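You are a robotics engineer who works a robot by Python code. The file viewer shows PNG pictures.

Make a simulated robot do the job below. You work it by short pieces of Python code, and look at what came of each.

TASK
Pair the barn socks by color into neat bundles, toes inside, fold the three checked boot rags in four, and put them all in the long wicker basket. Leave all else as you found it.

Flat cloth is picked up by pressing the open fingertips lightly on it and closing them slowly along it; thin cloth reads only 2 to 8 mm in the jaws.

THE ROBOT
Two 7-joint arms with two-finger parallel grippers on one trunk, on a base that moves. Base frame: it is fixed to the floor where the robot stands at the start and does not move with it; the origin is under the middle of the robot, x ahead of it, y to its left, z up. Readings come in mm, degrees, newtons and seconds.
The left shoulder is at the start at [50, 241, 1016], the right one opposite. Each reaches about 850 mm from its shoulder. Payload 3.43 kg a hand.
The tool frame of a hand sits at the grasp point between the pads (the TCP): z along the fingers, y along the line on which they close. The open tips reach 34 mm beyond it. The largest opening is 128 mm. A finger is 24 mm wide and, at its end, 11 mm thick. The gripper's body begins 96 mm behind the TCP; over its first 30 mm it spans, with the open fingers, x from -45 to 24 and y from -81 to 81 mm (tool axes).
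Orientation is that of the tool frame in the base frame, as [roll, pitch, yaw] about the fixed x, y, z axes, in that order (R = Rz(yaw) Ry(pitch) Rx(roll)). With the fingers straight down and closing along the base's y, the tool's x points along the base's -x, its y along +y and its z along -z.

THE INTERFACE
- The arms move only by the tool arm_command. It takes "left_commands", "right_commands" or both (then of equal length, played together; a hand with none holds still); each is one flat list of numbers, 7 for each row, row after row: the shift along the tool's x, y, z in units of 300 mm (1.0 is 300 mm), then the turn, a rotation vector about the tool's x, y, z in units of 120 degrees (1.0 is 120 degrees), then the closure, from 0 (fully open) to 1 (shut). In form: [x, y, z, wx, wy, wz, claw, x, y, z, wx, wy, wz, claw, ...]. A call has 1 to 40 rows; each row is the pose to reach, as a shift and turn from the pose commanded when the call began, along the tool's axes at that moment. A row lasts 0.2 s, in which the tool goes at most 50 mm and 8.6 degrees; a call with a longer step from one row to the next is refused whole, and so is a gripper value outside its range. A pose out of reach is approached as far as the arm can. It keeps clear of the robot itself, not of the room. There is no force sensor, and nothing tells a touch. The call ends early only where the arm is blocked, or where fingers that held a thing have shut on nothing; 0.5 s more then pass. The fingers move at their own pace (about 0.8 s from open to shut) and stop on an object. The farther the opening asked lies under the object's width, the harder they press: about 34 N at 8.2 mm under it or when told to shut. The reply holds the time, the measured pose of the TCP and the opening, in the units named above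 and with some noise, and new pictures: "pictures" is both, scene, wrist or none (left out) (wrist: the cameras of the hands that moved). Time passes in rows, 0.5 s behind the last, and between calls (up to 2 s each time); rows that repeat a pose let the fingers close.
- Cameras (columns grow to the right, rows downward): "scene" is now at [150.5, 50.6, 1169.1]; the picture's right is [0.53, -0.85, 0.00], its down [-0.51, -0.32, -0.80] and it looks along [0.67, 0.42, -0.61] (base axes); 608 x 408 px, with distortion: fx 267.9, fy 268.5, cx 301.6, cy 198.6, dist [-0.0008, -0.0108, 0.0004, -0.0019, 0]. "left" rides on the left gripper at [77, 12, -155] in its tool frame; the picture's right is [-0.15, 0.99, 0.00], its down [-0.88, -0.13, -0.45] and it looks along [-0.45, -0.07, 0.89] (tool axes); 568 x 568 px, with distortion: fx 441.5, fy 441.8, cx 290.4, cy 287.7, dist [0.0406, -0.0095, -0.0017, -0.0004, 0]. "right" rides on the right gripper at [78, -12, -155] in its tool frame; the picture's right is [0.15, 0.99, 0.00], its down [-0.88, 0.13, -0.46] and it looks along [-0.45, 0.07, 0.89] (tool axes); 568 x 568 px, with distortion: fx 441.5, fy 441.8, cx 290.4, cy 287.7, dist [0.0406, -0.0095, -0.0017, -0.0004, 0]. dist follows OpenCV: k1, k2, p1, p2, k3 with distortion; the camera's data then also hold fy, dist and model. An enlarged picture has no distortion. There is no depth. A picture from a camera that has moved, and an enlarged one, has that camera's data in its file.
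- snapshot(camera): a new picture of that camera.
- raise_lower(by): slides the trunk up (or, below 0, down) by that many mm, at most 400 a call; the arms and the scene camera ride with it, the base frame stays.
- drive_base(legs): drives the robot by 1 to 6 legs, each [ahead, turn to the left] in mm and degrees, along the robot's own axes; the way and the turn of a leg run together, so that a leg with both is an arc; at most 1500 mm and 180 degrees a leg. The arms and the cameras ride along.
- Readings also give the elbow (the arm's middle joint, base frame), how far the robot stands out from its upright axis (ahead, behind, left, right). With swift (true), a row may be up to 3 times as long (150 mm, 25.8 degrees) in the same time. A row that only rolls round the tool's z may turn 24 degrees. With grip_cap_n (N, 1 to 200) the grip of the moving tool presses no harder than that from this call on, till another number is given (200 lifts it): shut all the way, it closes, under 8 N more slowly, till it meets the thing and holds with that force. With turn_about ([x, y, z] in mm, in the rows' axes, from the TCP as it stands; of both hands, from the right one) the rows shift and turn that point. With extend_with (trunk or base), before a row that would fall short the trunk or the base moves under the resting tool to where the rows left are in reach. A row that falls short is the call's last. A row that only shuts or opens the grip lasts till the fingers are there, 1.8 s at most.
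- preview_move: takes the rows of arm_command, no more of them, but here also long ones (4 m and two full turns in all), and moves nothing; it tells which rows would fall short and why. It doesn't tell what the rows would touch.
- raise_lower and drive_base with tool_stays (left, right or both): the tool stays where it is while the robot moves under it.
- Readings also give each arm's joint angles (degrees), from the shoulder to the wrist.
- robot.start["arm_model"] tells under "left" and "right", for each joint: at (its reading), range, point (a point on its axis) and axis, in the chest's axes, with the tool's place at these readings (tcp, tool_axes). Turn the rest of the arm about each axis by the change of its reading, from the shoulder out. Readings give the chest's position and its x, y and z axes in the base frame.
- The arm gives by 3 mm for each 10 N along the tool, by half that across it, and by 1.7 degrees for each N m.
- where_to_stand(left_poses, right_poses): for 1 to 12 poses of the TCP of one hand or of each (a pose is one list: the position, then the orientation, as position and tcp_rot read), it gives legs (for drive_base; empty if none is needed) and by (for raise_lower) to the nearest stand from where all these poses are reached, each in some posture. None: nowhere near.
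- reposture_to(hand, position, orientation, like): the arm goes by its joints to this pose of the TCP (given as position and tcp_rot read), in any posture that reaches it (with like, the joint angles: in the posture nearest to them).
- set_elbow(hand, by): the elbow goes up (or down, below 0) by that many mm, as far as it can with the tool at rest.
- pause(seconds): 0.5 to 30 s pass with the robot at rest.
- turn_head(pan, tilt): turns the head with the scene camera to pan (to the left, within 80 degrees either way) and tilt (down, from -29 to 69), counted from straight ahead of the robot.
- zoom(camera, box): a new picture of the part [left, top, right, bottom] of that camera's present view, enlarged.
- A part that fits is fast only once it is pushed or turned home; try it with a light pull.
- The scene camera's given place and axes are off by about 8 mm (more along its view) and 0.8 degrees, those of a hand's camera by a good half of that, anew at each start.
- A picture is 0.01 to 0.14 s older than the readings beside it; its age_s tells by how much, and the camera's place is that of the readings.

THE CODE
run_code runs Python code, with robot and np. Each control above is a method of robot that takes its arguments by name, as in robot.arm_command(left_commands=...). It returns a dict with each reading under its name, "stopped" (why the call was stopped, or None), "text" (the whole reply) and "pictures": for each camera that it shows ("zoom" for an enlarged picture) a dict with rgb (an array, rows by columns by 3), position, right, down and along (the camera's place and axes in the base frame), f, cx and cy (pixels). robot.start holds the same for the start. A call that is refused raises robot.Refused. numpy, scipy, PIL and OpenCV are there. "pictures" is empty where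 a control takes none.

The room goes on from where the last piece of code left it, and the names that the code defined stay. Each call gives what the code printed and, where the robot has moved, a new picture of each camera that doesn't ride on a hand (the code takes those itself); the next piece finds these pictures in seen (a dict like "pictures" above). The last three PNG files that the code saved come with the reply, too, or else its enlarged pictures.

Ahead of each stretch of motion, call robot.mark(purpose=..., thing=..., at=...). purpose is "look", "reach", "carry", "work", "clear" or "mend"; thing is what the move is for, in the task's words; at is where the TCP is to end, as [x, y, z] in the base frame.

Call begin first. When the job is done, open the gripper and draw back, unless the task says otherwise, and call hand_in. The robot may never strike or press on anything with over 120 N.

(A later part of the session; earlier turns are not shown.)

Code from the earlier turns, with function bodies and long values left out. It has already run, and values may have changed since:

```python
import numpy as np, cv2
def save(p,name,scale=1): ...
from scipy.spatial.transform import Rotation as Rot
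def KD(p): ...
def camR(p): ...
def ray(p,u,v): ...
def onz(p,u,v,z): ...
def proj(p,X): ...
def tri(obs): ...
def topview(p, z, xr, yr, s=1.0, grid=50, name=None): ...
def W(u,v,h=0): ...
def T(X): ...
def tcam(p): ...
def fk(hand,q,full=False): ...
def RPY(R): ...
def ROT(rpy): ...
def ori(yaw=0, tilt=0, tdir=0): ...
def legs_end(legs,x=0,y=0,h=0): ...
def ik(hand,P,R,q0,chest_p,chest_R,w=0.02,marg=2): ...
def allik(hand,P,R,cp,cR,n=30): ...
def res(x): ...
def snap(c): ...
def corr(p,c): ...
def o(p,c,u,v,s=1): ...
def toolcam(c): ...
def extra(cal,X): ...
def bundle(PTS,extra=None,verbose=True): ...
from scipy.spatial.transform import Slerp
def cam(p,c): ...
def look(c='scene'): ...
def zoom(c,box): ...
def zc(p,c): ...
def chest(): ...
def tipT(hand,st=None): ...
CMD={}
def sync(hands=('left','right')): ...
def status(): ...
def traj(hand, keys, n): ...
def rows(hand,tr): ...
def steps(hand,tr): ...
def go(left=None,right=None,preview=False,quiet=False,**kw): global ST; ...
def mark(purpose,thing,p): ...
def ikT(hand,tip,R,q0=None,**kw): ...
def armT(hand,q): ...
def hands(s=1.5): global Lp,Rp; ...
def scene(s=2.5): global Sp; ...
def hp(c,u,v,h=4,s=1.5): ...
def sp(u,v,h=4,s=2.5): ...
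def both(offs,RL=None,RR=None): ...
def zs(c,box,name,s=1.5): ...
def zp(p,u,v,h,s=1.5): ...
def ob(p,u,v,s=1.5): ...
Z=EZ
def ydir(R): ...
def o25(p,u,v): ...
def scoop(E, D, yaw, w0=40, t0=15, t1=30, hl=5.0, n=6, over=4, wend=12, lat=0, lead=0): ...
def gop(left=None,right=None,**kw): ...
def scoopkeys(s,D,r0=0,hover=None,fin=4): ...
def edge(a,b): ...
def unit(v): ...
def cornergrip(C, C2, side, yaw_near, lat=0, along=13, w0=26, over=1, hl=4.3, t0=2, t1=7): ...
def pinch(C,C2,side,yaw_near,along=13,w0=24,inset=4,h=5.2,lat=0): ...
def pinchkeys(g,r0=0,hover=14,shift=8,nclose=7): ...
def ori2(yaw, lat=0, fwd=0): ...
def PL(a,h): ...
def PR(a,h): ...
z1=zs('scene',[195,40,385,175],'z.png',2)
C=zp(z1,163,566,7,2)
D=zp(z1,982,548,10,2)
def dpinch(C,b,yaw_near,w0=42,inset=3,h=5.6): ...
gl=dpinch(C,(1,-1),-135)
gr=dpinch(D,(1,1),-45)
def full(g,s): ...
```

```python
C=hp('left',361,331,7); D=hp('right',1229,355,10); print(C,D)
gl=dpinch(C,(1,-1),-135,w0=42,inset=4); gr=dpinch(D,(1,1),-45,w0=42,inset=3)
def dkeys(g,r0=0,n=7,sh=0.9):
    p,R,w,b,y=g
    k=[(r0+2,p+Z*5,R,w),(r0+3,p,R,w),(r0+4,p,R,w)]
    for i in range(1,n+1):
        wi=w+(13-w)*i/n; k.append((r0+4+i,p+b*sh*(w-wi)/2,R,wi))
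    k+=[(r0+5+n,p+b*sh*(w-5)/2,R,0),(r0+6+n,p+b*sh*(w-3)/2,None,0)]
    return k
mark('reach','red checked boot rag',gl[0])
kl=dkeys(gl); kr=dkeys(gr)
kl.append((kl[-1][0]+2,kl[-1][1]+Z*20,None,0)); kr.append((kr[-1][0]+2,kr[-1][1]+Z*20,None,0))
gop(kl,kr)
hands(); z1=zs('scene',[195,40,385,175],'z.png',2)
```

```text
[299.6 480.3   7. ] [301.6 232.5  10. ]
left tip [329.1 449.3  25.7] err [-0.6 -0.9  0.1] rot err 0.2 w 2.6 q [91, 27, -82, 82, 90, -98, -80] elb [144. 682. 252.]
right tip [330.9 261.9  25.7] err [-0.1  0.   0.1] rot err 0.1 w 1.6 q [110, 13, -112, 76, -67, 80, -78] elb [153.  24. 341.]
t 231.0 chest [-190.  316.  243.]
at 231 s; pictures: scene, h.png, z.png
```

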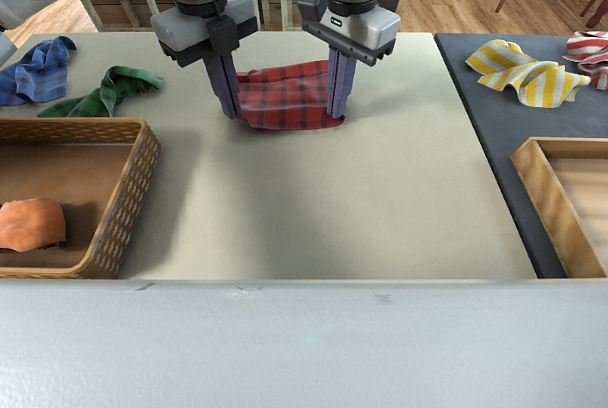

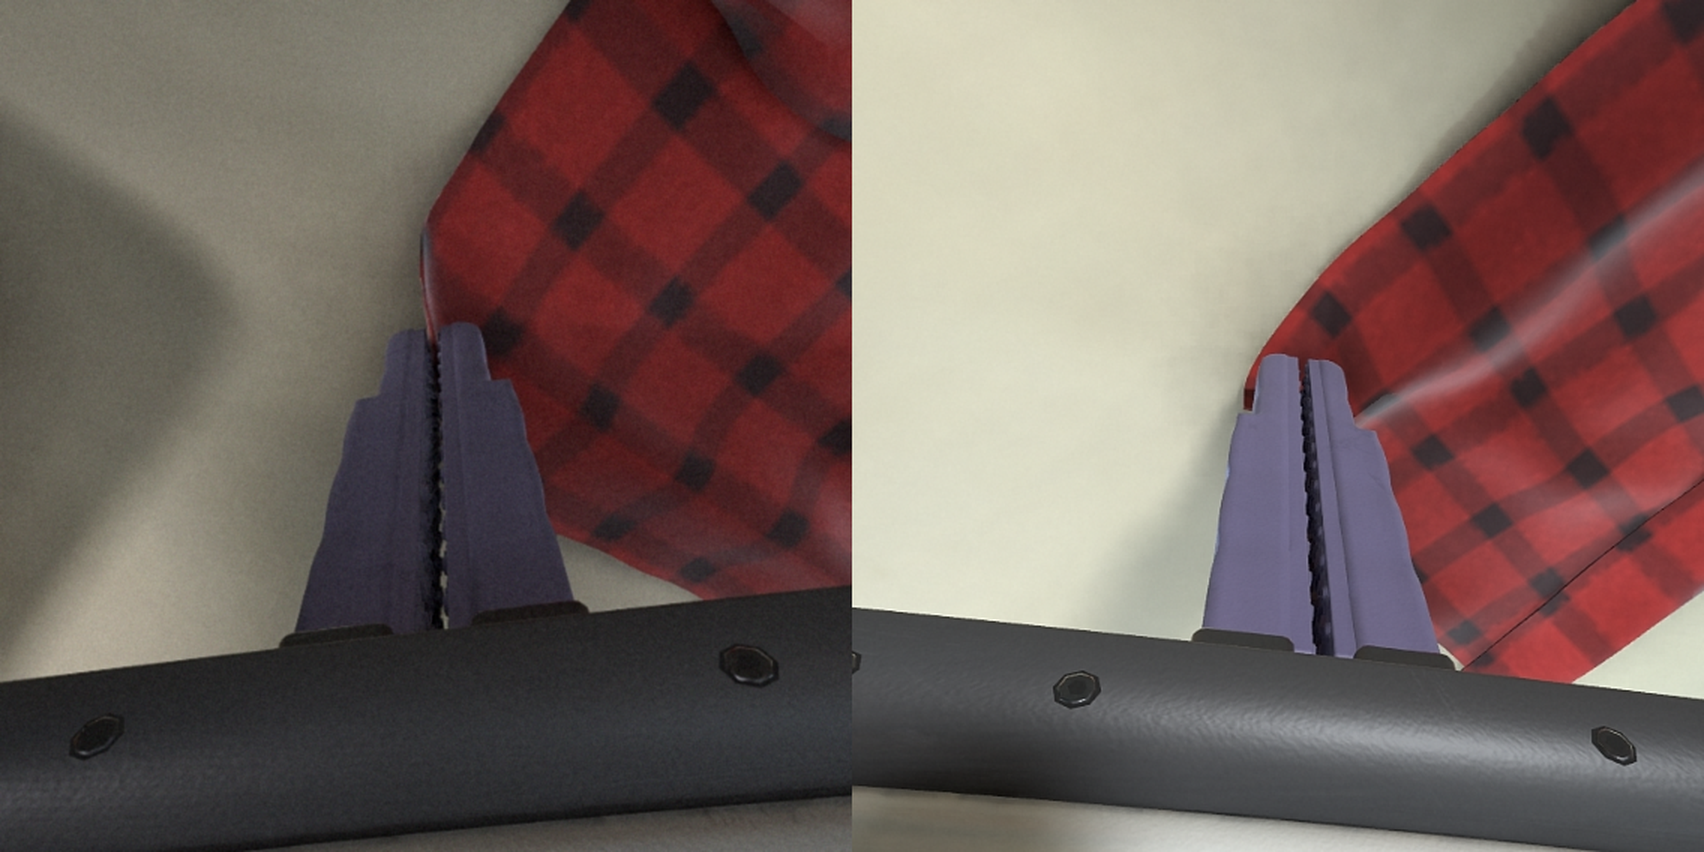

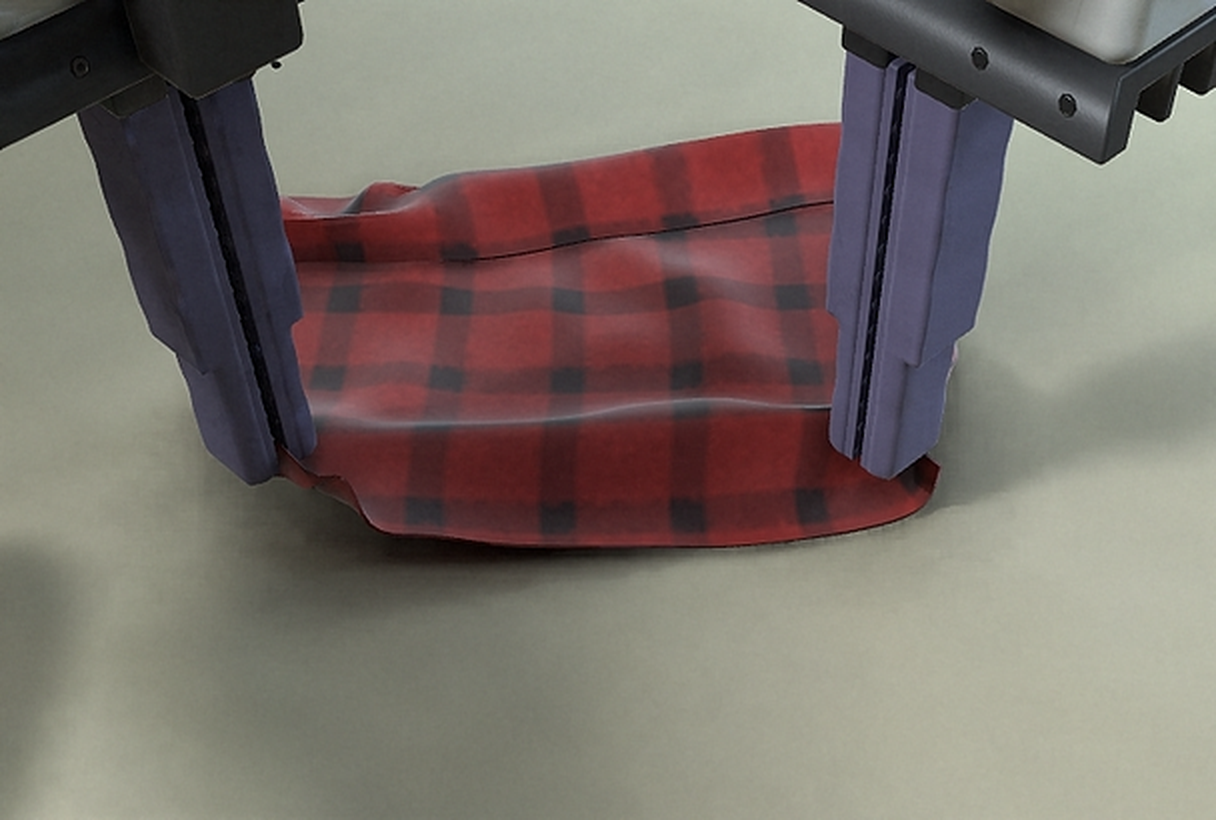

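```python
pl=CMD['left'][0].copy(); pr=CMD['right'][0].copy(); pl[2]=pr[2]=0
mark('mend','red checked boot rag',(423,464,40))
def mid(Ra,Rb,f): return Slerp([0,1],Rot.from_matrix([Ra,Rb]))(f).as_matrix()
L=[(2,pl+Z*13,None,0),(5,pl-gl[3]*22+Z*15,None,50),(7,pl-gl[3]*20+Z*48,mid(gl[1],ori(-90),0.15),50),(12,(423,464,42),ori(-90),46)]
Rr=[(2,pr+Z*13,None,0),(5,pr-gr[3]*22+Z*15,None,50),(7,pr-gr[3]*20+Z*48,mid(gr[1],ori(-90),0.15),50),(12,(423,251,42),ori(-90),46)]
gop(L,Rr)
hands(); z1=zs('scene',[195,40,385,175],'z.png',2)
```

```text
left tip [422.3 464.3  42.9] err [-0.7  0.3  0.9] rot err 0.4 w 46.7 q [94, 13, -83, 47, 87, -99, -56] elb [164. 610. 268.]
right tip [422.6 251.1  42.2] err [-0.4  0.1  0.2] rot err 0.2 w 47.1 q [105, -1, -115, 36, -61, 88, -56] elb [163.  99. 314.]
t 234.0 chest [-190.  316.  243.]
at 234 s; pictures: scene, h.png, z.png
```

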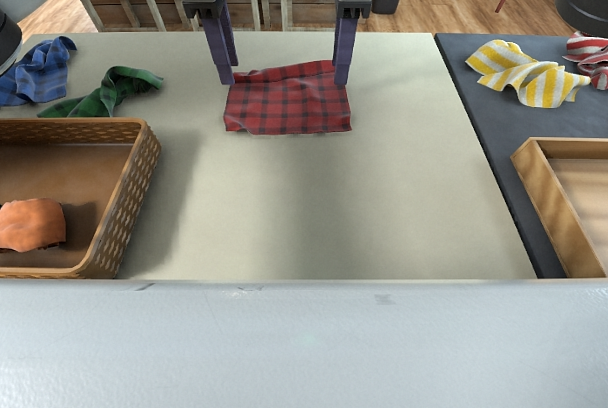

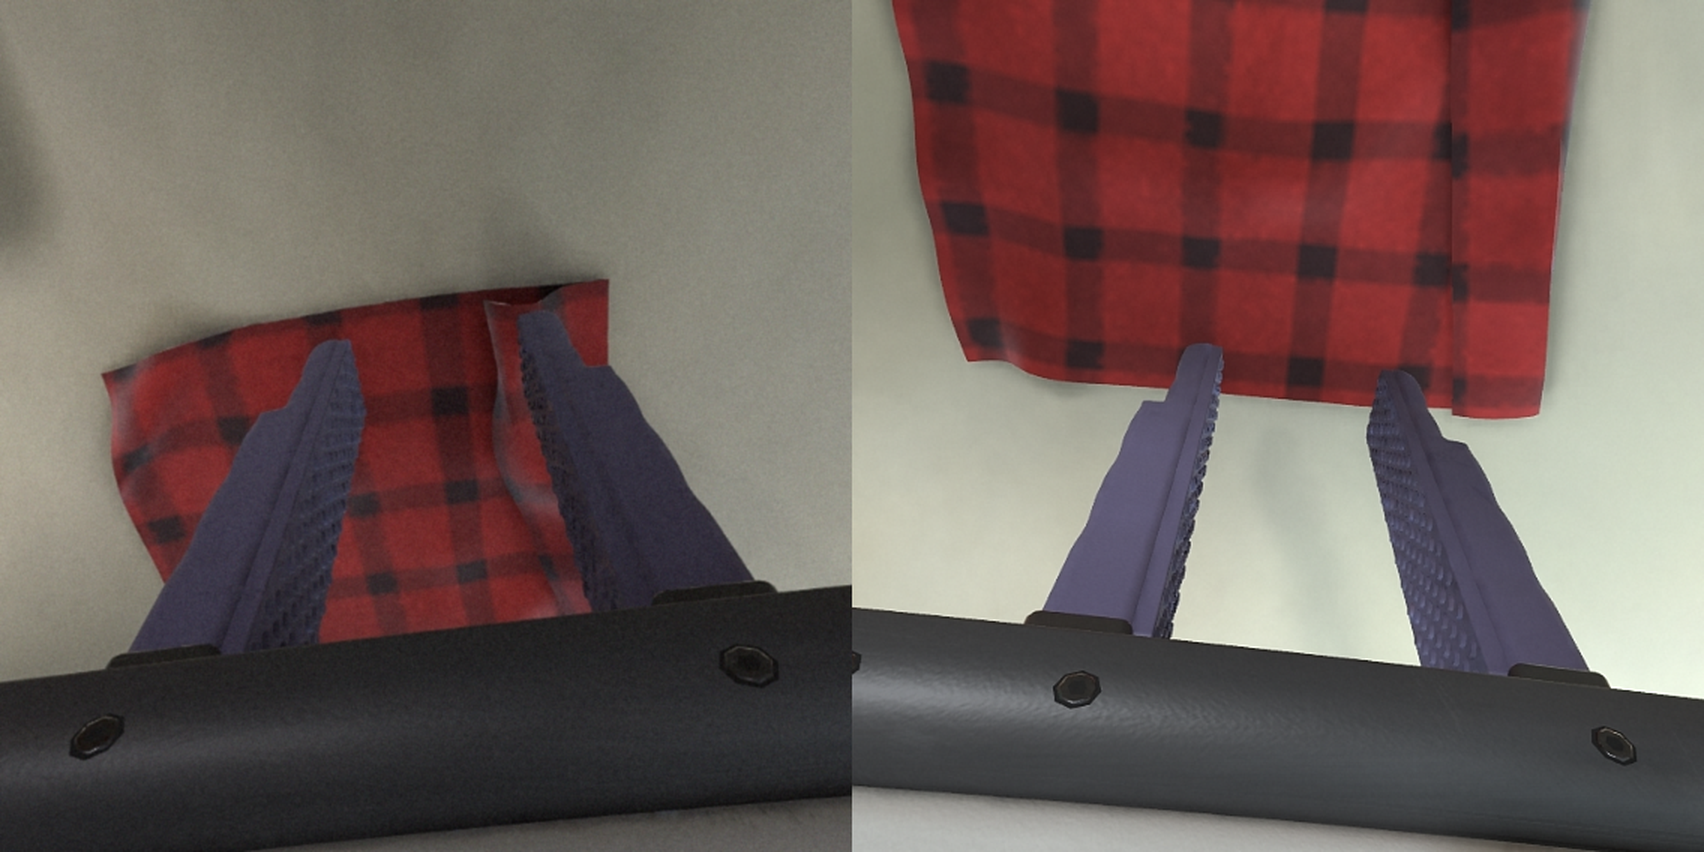

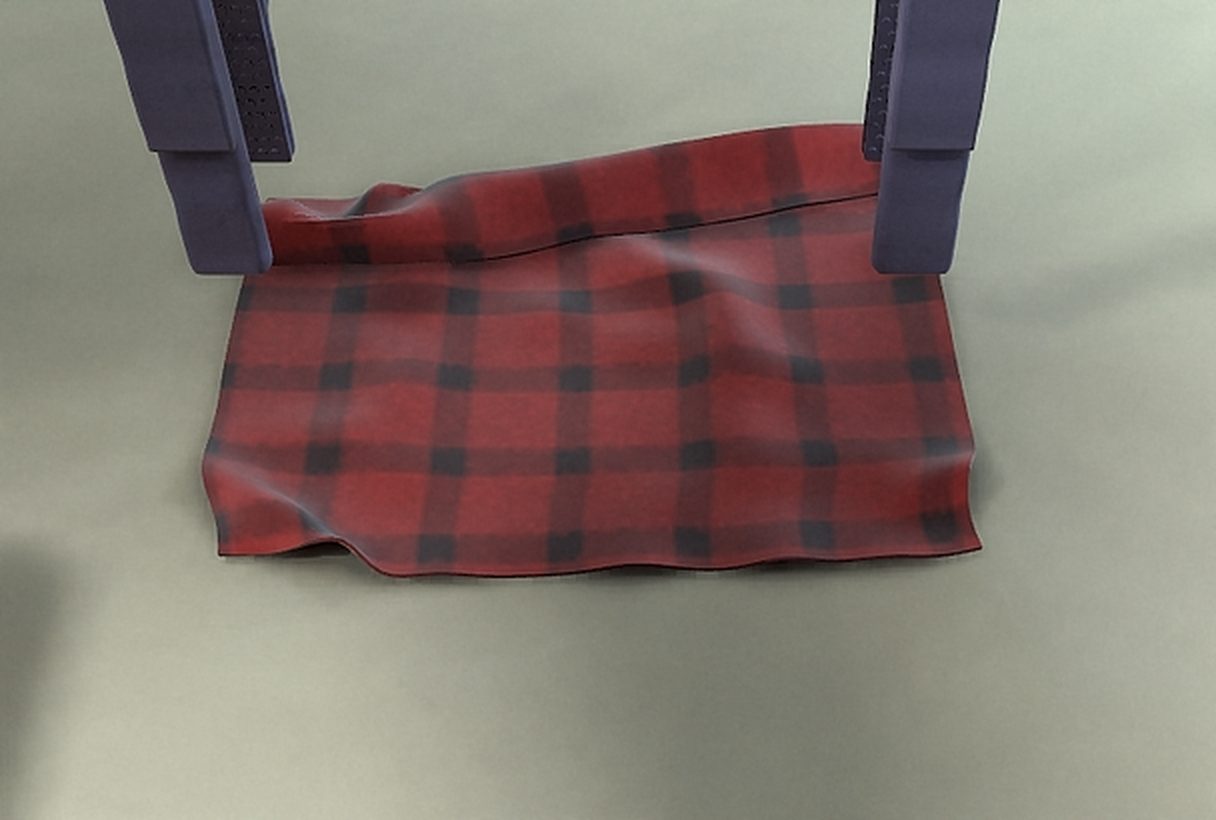

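```python
for n,a in dict(l_row4_edge=('left',437,301,7),l_row4_c2=('left',450,402,7),l_row3_edge=('left',322,317,7),l_edge=('left',437,294,7),l_flap=('left',485,301,8),l_flap2=('left',497,440,12),r_row4_c1=('right',1302,372,7),r_row4_c2=('right',1315,262,7),r_row5=('right',1410,380,7),r_row2=('right',1085,353,9),r_edge=('right',1302,401,7),r_flap=('right',1452,410,9)).items(): print(n,hp(*a))
print(zp(z1,350,264,7,2),zp(z1,460,262,7,2),zp(z1,343,298,7,2),zp(z1,462,300,7,2),zp(z1,792,296,7,2),zp(z1,908,290,7,2))
```

```text
l_row4_edge [423.6 473.7   7. ]
l_row4_c2 [423.1 437.    7. ]
l_row3_edge [385.  473.7   7. ]
l_edge [424. 476.   7.]
l_flap [439.3 471.8   8. ]
l_flap2 [438.  422.1  12. ]
r_row4_c1 [425.6 244.7   7. ]
r_row4_c2 [423.8 283.9   7. ]
r_row5 [464.6 247.2   7. ]
r_row2 [349.2 241.4   9. ]
r_edge [427.3 233.4   7. ]
r_flap [482.  238.6   9. ]
[438.6 436.4   7. ] [439.7 398.5   7. ] [420.6 436.8   7. ] [419.6 396.3   7. ] [422.  284.4   7. ] [425.2 244.8   7. ]
at 234 s; pictures: none, as the robot has not moved
```

```python
mark('reach','red checked boot rag',(417,461,7))
gop([(3,(417,461,20),None,13),(5,(417,461,7.2),None,13),(8,None,None,40)],
    [(4,(419.3,248.5,20),None,42),(7,(419.3,248.5,8),None,42),(8,None,None,42)])
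hands()
print(hp('left',437,301,7))
```

```text
left tip [416.9 460.5   8.5] err [-0.1 -0.5  1.3] rot err 0.4 w 39.3 q [90, 15, -83, 51, 86, -96, -54] elb [163. 620. 248.]
right tip [418.8 248.5   8.2] err [-0.5  0.   0.2] rot err 0.2 w 41.9 q [103, 2, -116, 42, -62, 84, -54] elb [166.  87. 303.]
t 236.3 chest [-190.  316.  243.]
[419.3 479.6   7. ]
at 236 s; pictures: scene, h.png
```

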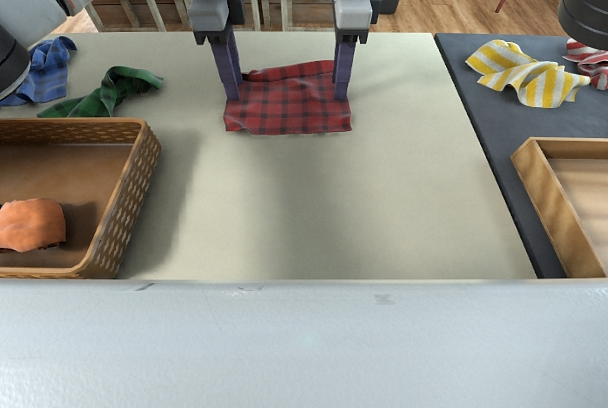

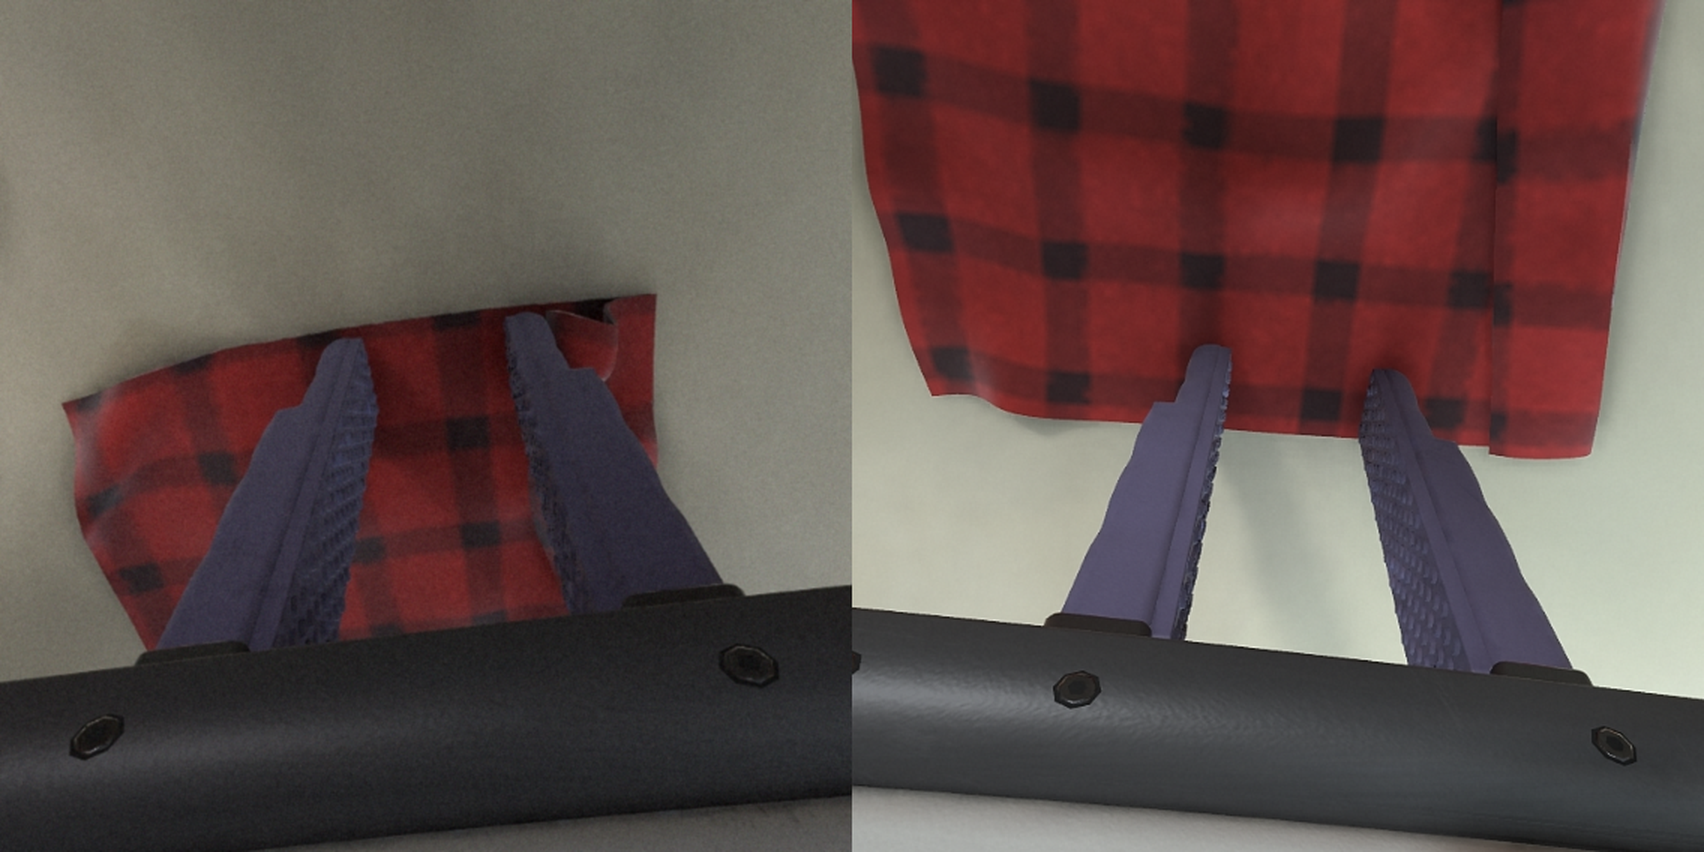

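```python
print(hp('left',455,320,7),hp('right',1321,406,7))
mark('work','red checked boot rag',(410,461,40))
gop([(1,(417,461,5.6),None,40),(2,None,None,40),(9,None,None,13),(10,None,None,0),(11,None,None,0),(14,(410,461,40),None,0)],
    [(1,(419.3,248.5,5.6),None,42),(2,None,None,42),(9,None,None,13),(10,None,None,0),(11,None,None,0),(14,(411,248.5,40),None,0)])
hands(); z1=zs('scene',[195,40,385,175],'z.png',2)
```

```text
[423.6 473.6   7. ] [426.5 244.8   7. ]
left tip [409.6 460.6  40.3] err [-0.4 -0.4  0.3] rot err 0.4 w 2.3 q [94, 16, -83, 54, 88, -98, -52] elb [161. 626. 266.]
right tip [410.6 248.1  40.4] err [-0.4 -0.4  0.4] rot err 0.2 w 2.3 q [107, 3, -115, 45, -61, 86, -53] elb [162.  80. 323.]
t 241.8 chest [-190.  316.  243.]
at 242 s; pictures: scene, h.png, z.png
```

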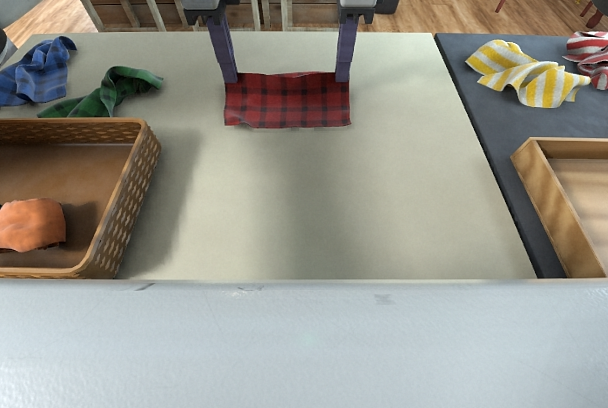

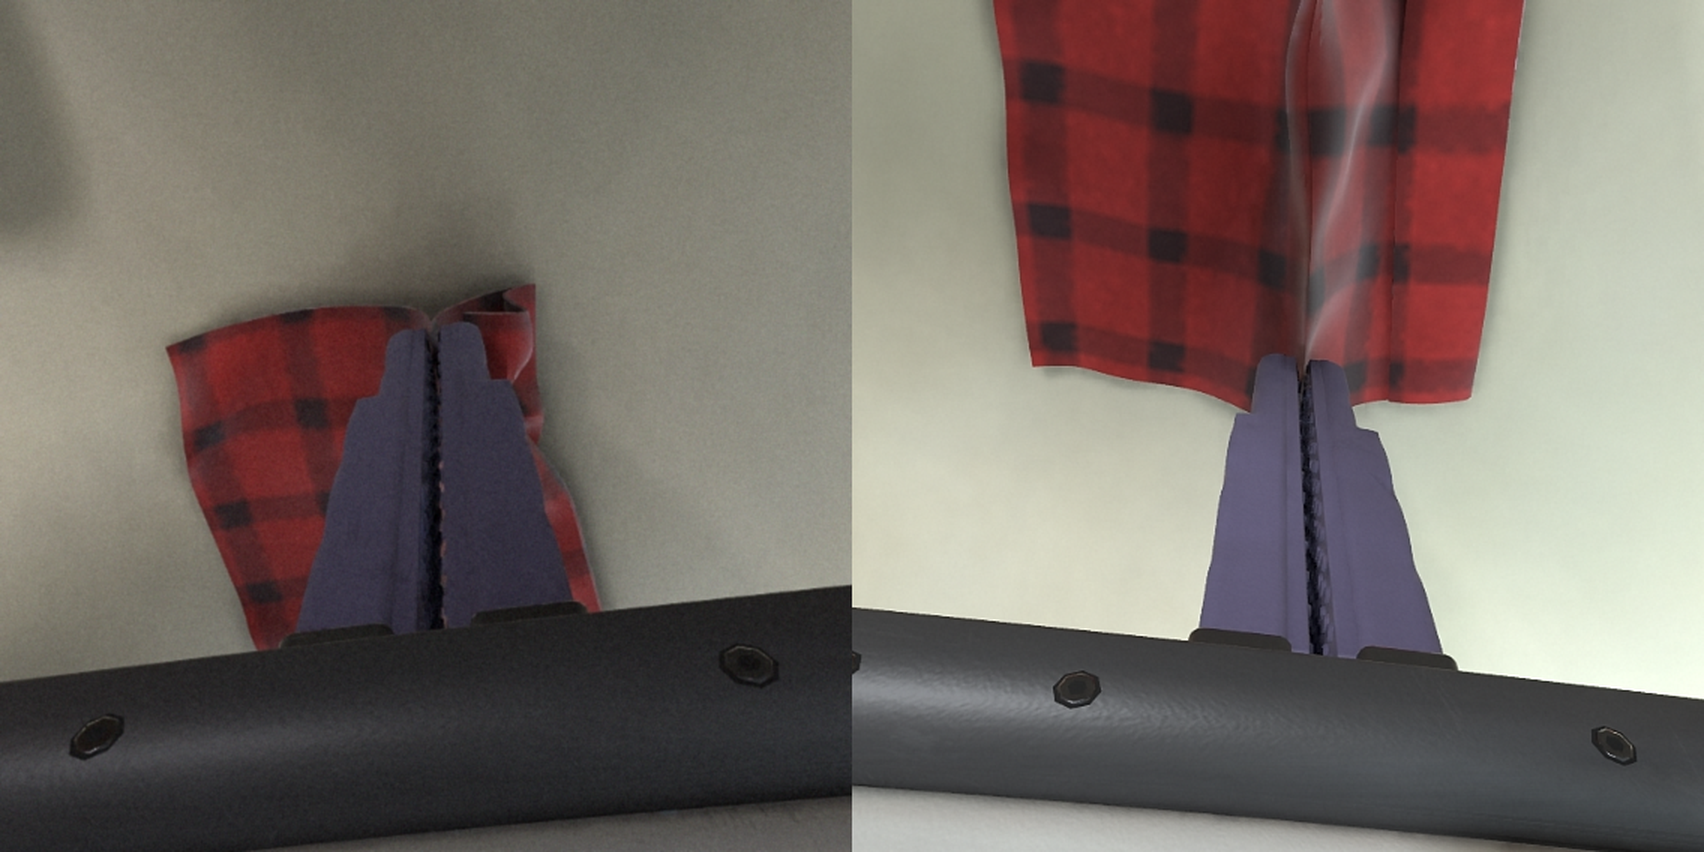

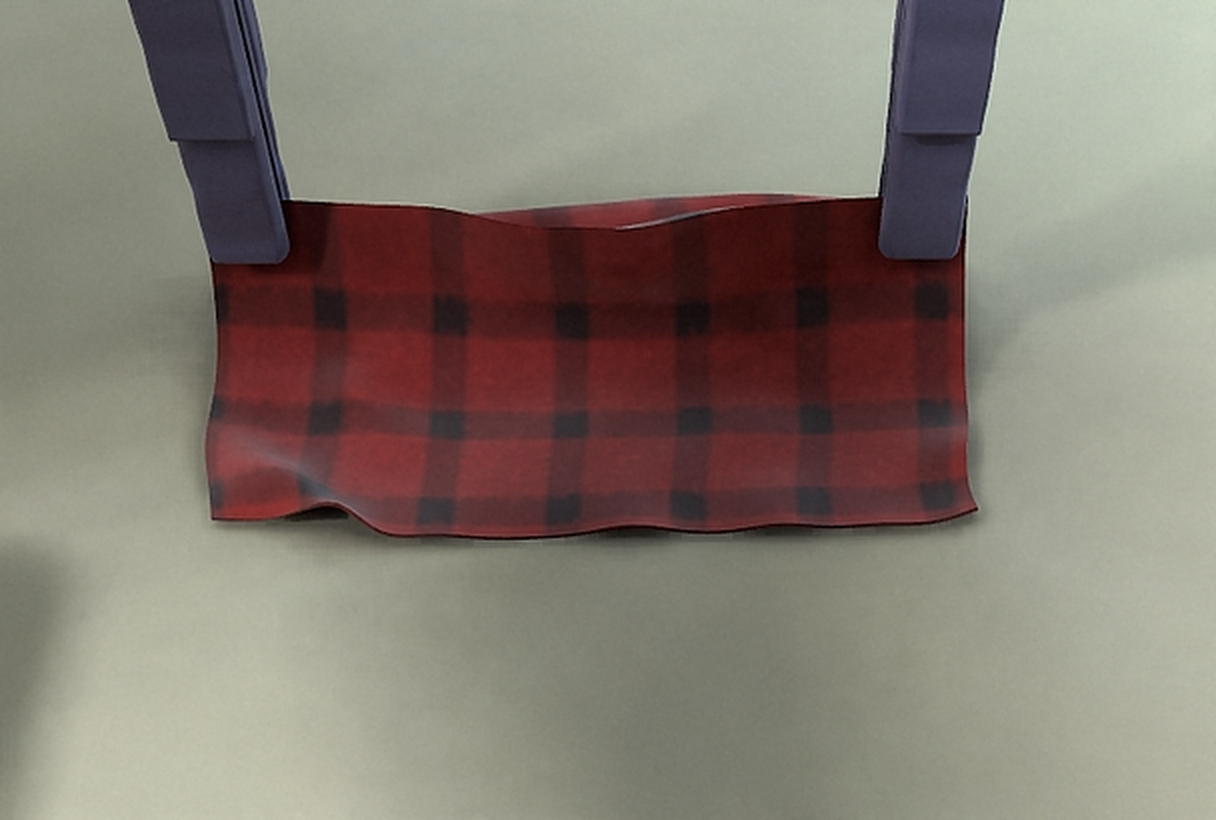

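```python
mark('work','red checked boot rag',(375,462,150))
gop([(5,(375,462.5,150),ori2(-90,0,10),0),(6,None,None,0)],[(5,(375,247.5,150),ori2(-90,0,10),0),(6,None,None,0)])
hands(); z1=zs('scene',[185,10,395,165],'z.png',2)
```

```text
left tip [374.6 461.6 150.6] err [-0.4 -0.9  0.6] rot err 0.4 w 2.3 q [104, 25, -79, 75, 90, -103, -40] elb [139. 671. 315.]
right tip [374.7 247.6 150.2] err [-0.3  0.1  0.2] rot err 0.2 w 2.3 q [124, 12, -113, 69, -62, 83, -40] elb [122.  29. 406.]
t 243.4 chest [-190.  316.  242.]
at 245 s; pictures: scene, h.png, z.png
```

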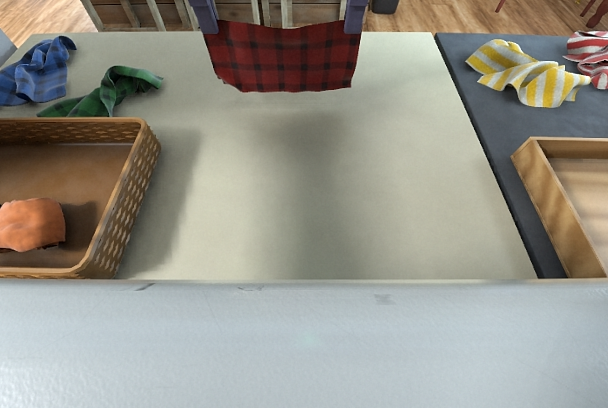

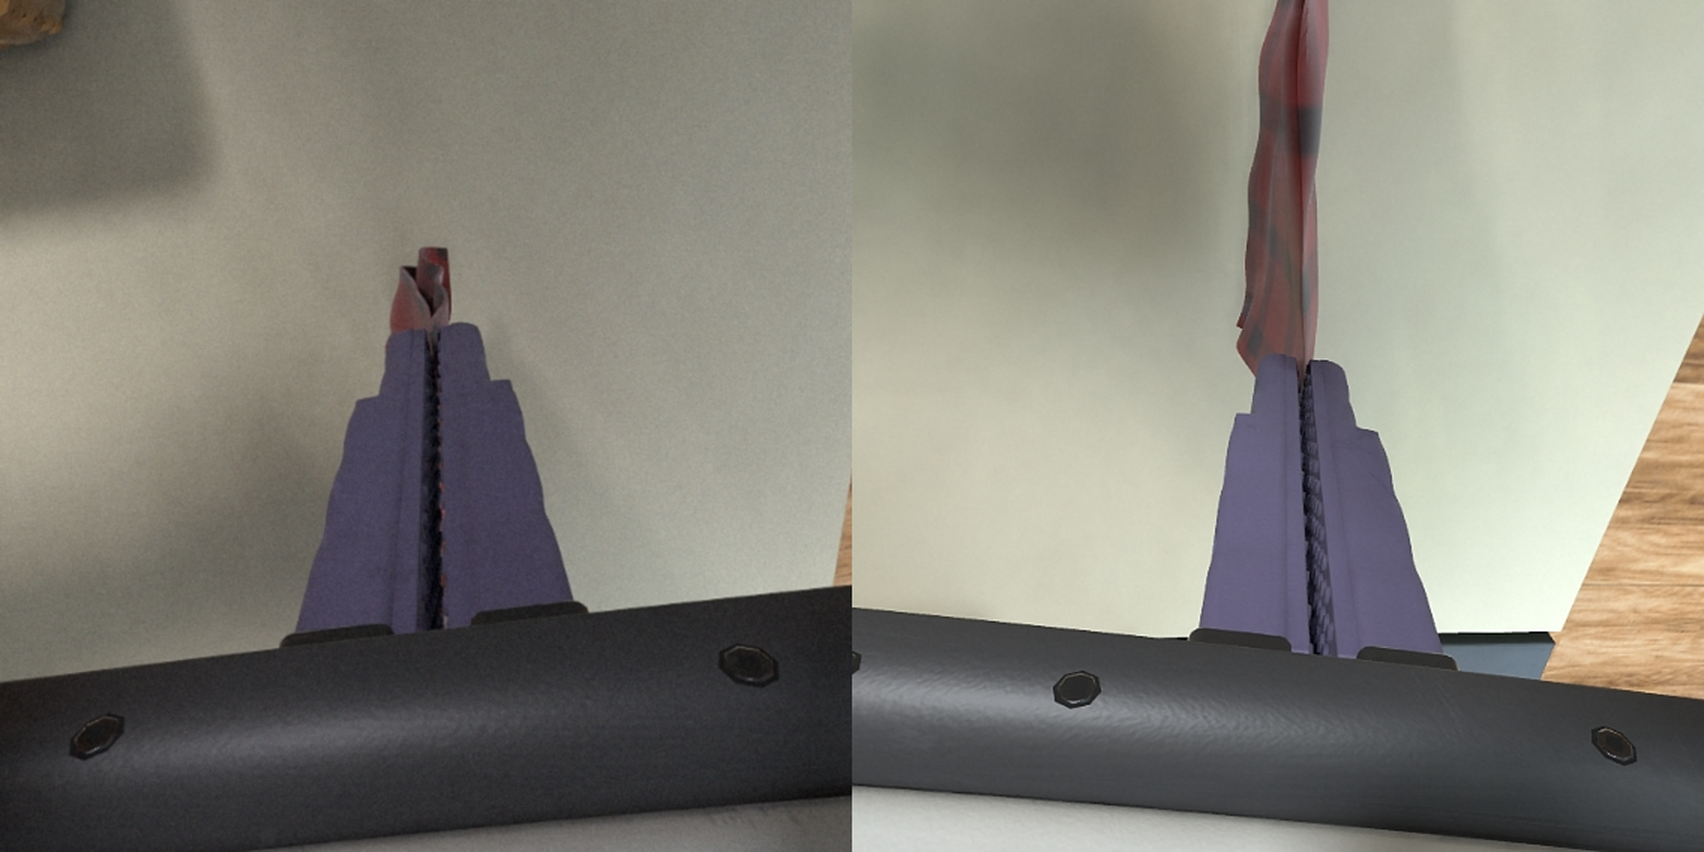

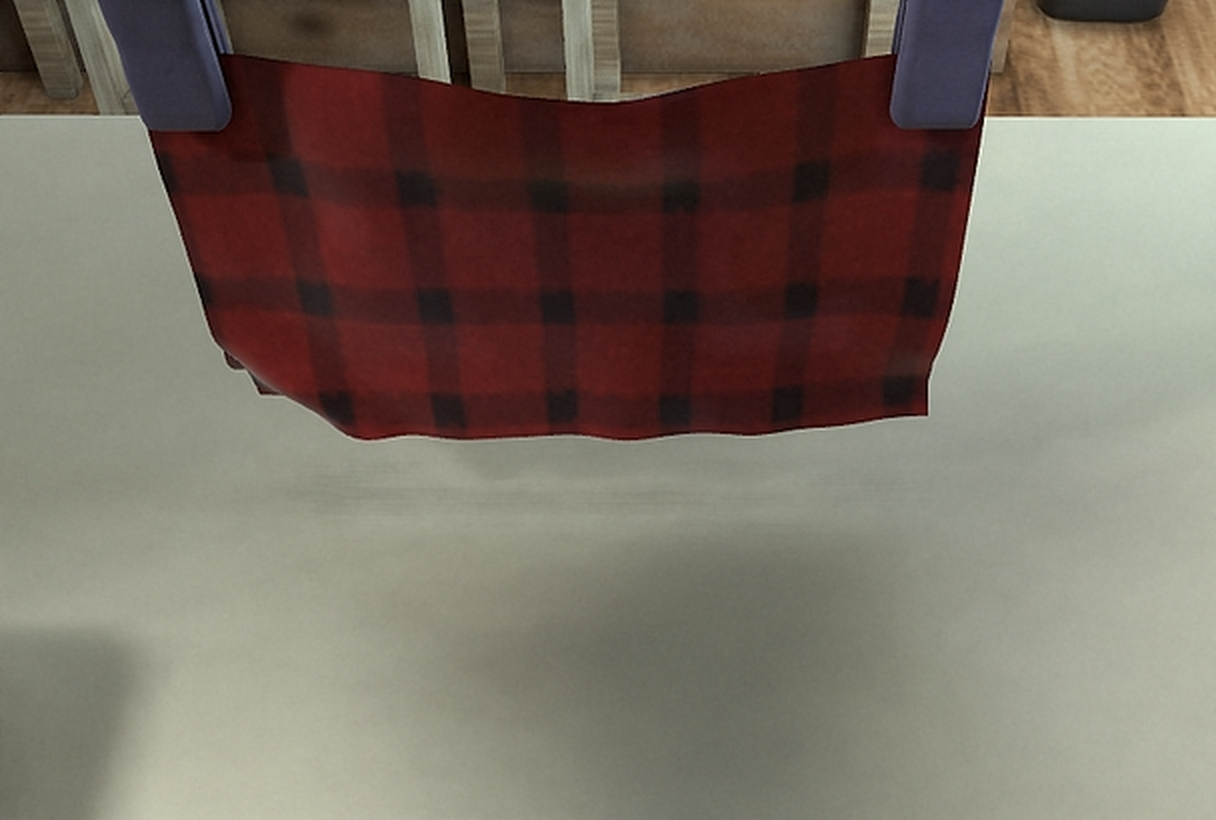

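```python
z2=zs('left',[235,140,335,240],'z2.png',1.5); z3=zs('scene',[205,55,265,100],'z3.png',1.5)
```

```text
at 245 s; pictures: z2.png, z3.png
```

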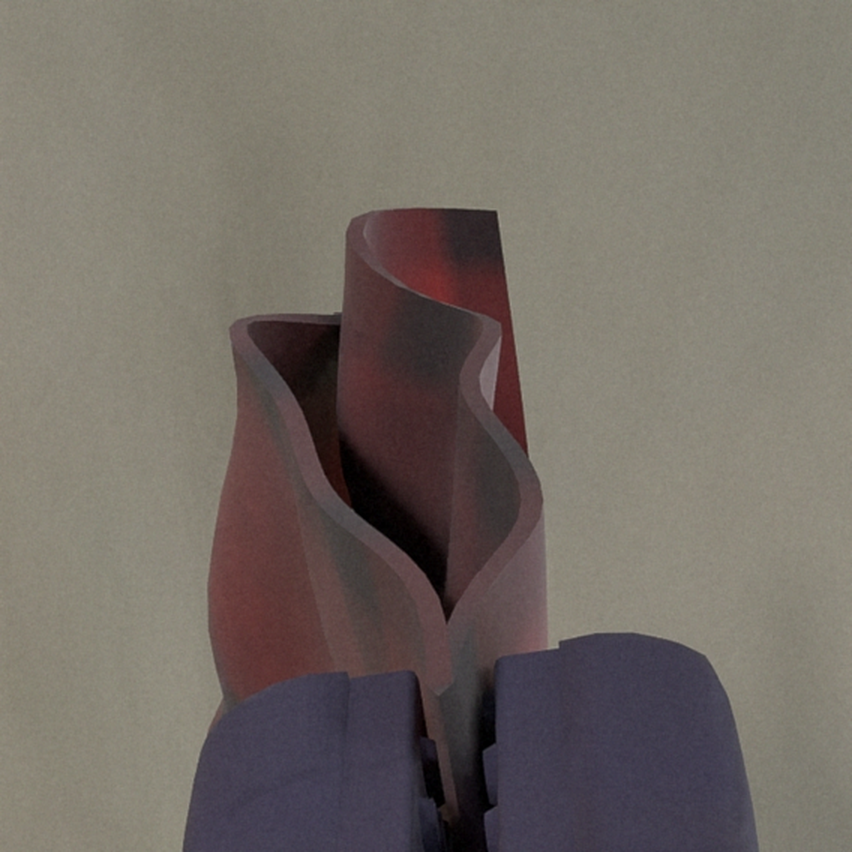

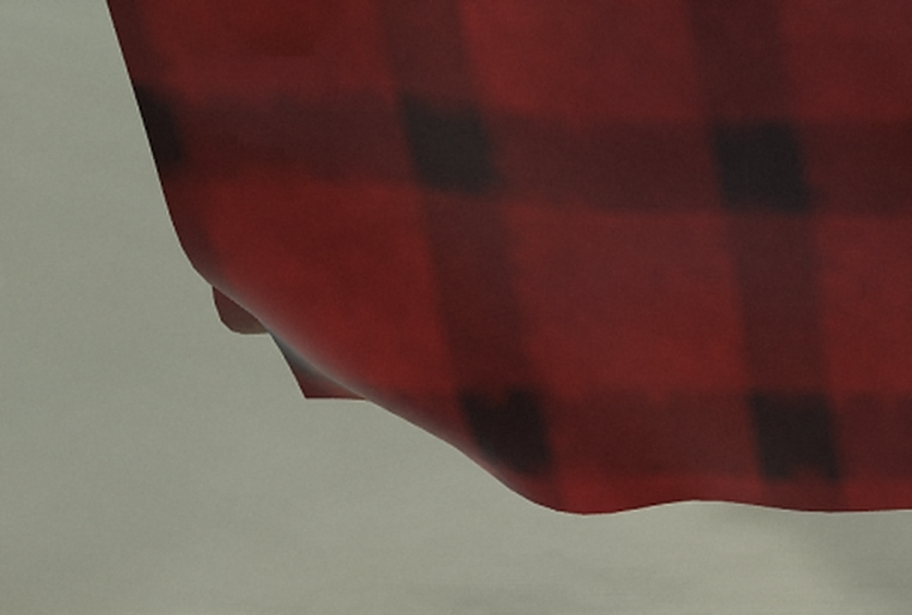

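```python
def laykeys(v,u0,r0=0,du=115,p0=10,p1=38,yaw=-90):
    return [(r0+2,(u0-8,v,116),ori2(yaw,0,p0+(p1-p0)*.2),0),(r0+4,(u0-du*.4,v,72),ori2(yaw,0,p0+(p1-p0)*.5),0),(r0+6,(u0-du*.78,v,36),ori2(yaw,0,p0+(p1-p0)*.8),0),(r0+8,(u0-du,v,18),ori2(yaw,0,p1),0),
            (r0+10,(u0-du-4,v,23),None,24),(r0+12,(u0-du-32,v,32),None,30),(r0+14,(u0-du-45,v,70),ori2(yaw,0,p1-12),36)]
mark('work','red checked boot rag',(260,462,18))
L=laykeys(462.5,375); Rr=laykeys(247.5,375)
gop(L,Rr)
hands(); z1=zs('scene',[195,65,385,200],'z.png',2)
```

```text
left tip [214.7 461.1  70.4] err [-0.3 -1.4  0.4] rot err 0.3 w 36.1 q [96, 43, -79, 136, 78, -98, 0] elb [ 95. 757. 272.]
right tip [215.3 247.4  70.1] err [ 0.3 -0.1  0.1] rot err 0.1 w 36.1 q [137, 21, -118, 129, -86, 62, 13] elb [ 70. -17. 455.]
t 248.6 chest [-190.  317.  243.]
at 249 s; pictures: scene, h.png, z.png
```

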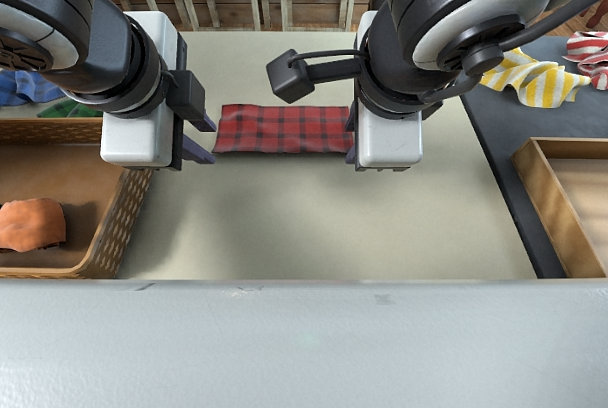

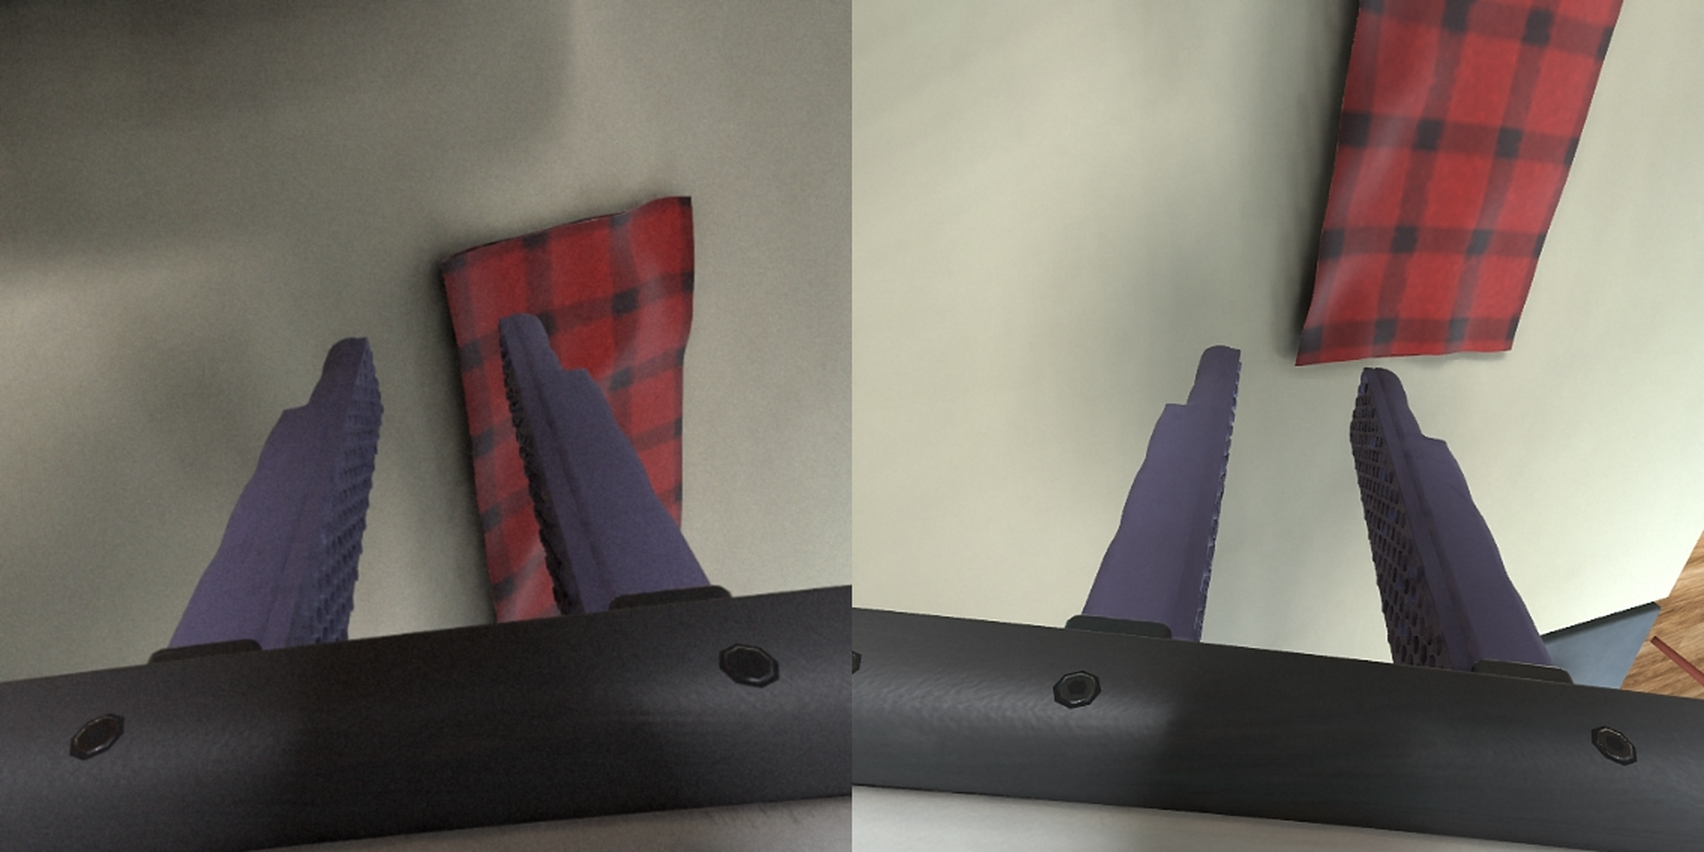

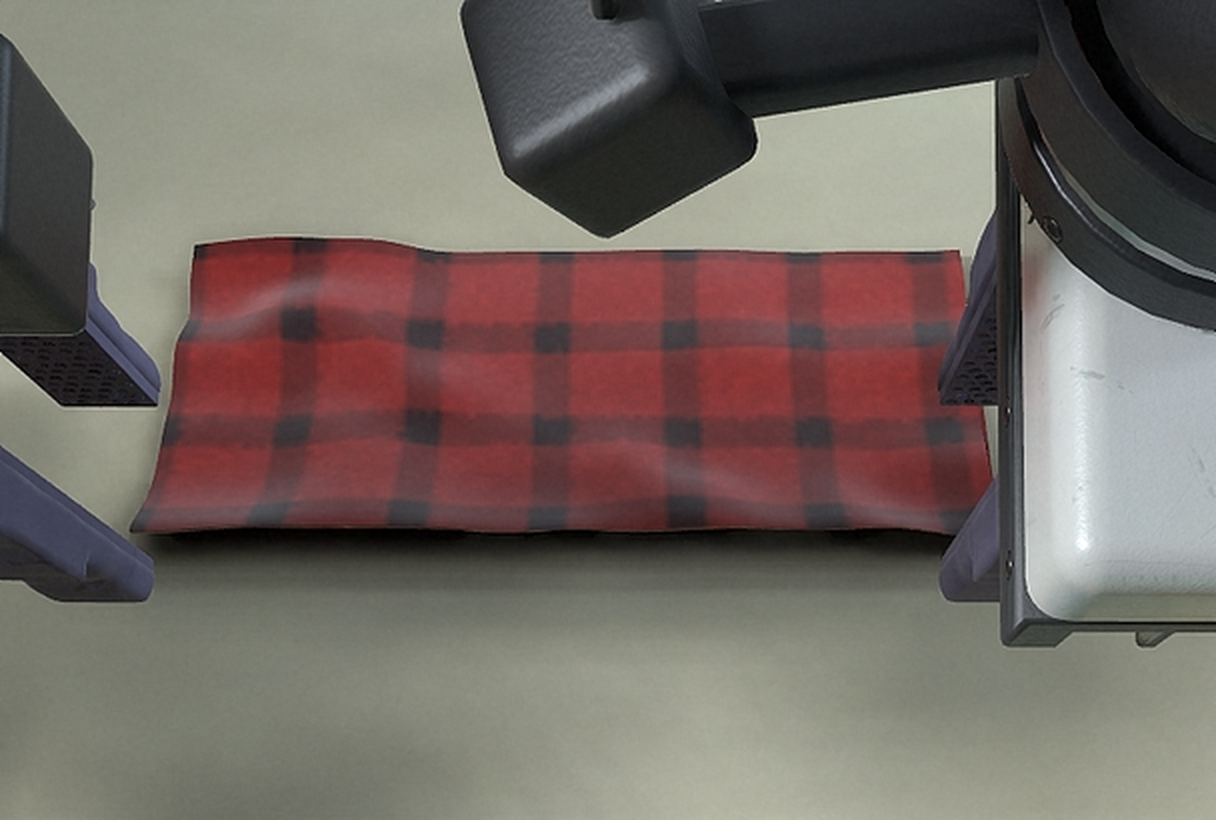

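```python
cs=[hp('left',691,197,10),hp('left',441,264,14),hp('right',1296,365,18),hp('right',1512,350,9)]
print(cs, zp(z1,194,245,10,2),zp(z1,130,532,14,2),zp(z1,959,251,9,2))
M=np.mean(cs,0); print(M)
mark('reach','red checked boot rag',(M[0],M[1],9))
gop([(4,(250,440,85),mid(CMD['left'][1],ori(0),0.3),40),(13,(M[0],M[1],45),ori(0),48)],
    [(6,(230,130,110),ori2(-80,0,15),36),(9,(240,100,120),ori2(-75,0,12),36)])
hands(); scene()
```

```text
[array([369.3, 475.2,  10. ]), array([246.6, 476. ,  14. ]), array([242.9, 233.8,  18. ]), array([367.6, 232.6,   9. ])] [367.8 478.1  10. ] [245.2 475.6  14. ] [366.9 232.7   9. ]
[306.6  354.4   12.75]
left tip [306.6 353.5  44.6] err [ 0.  -0.9 -0.4] rot err 0.4 w 47.2 q [94, 14, -83, 78, 93, -99, 65] elb [163. 613. 269.]
right tip [239.9 100.2 120. ] err [-0.1  0.2  0. ] rot err 0.2 w 36.1 q [140, 49, -122, 117, -69, 78, -45] elb [  11. -145.  403.]
t 251.5 chest [-190.  316.  243.]
at 252 s; pictures: scene, h.png, s.png
```

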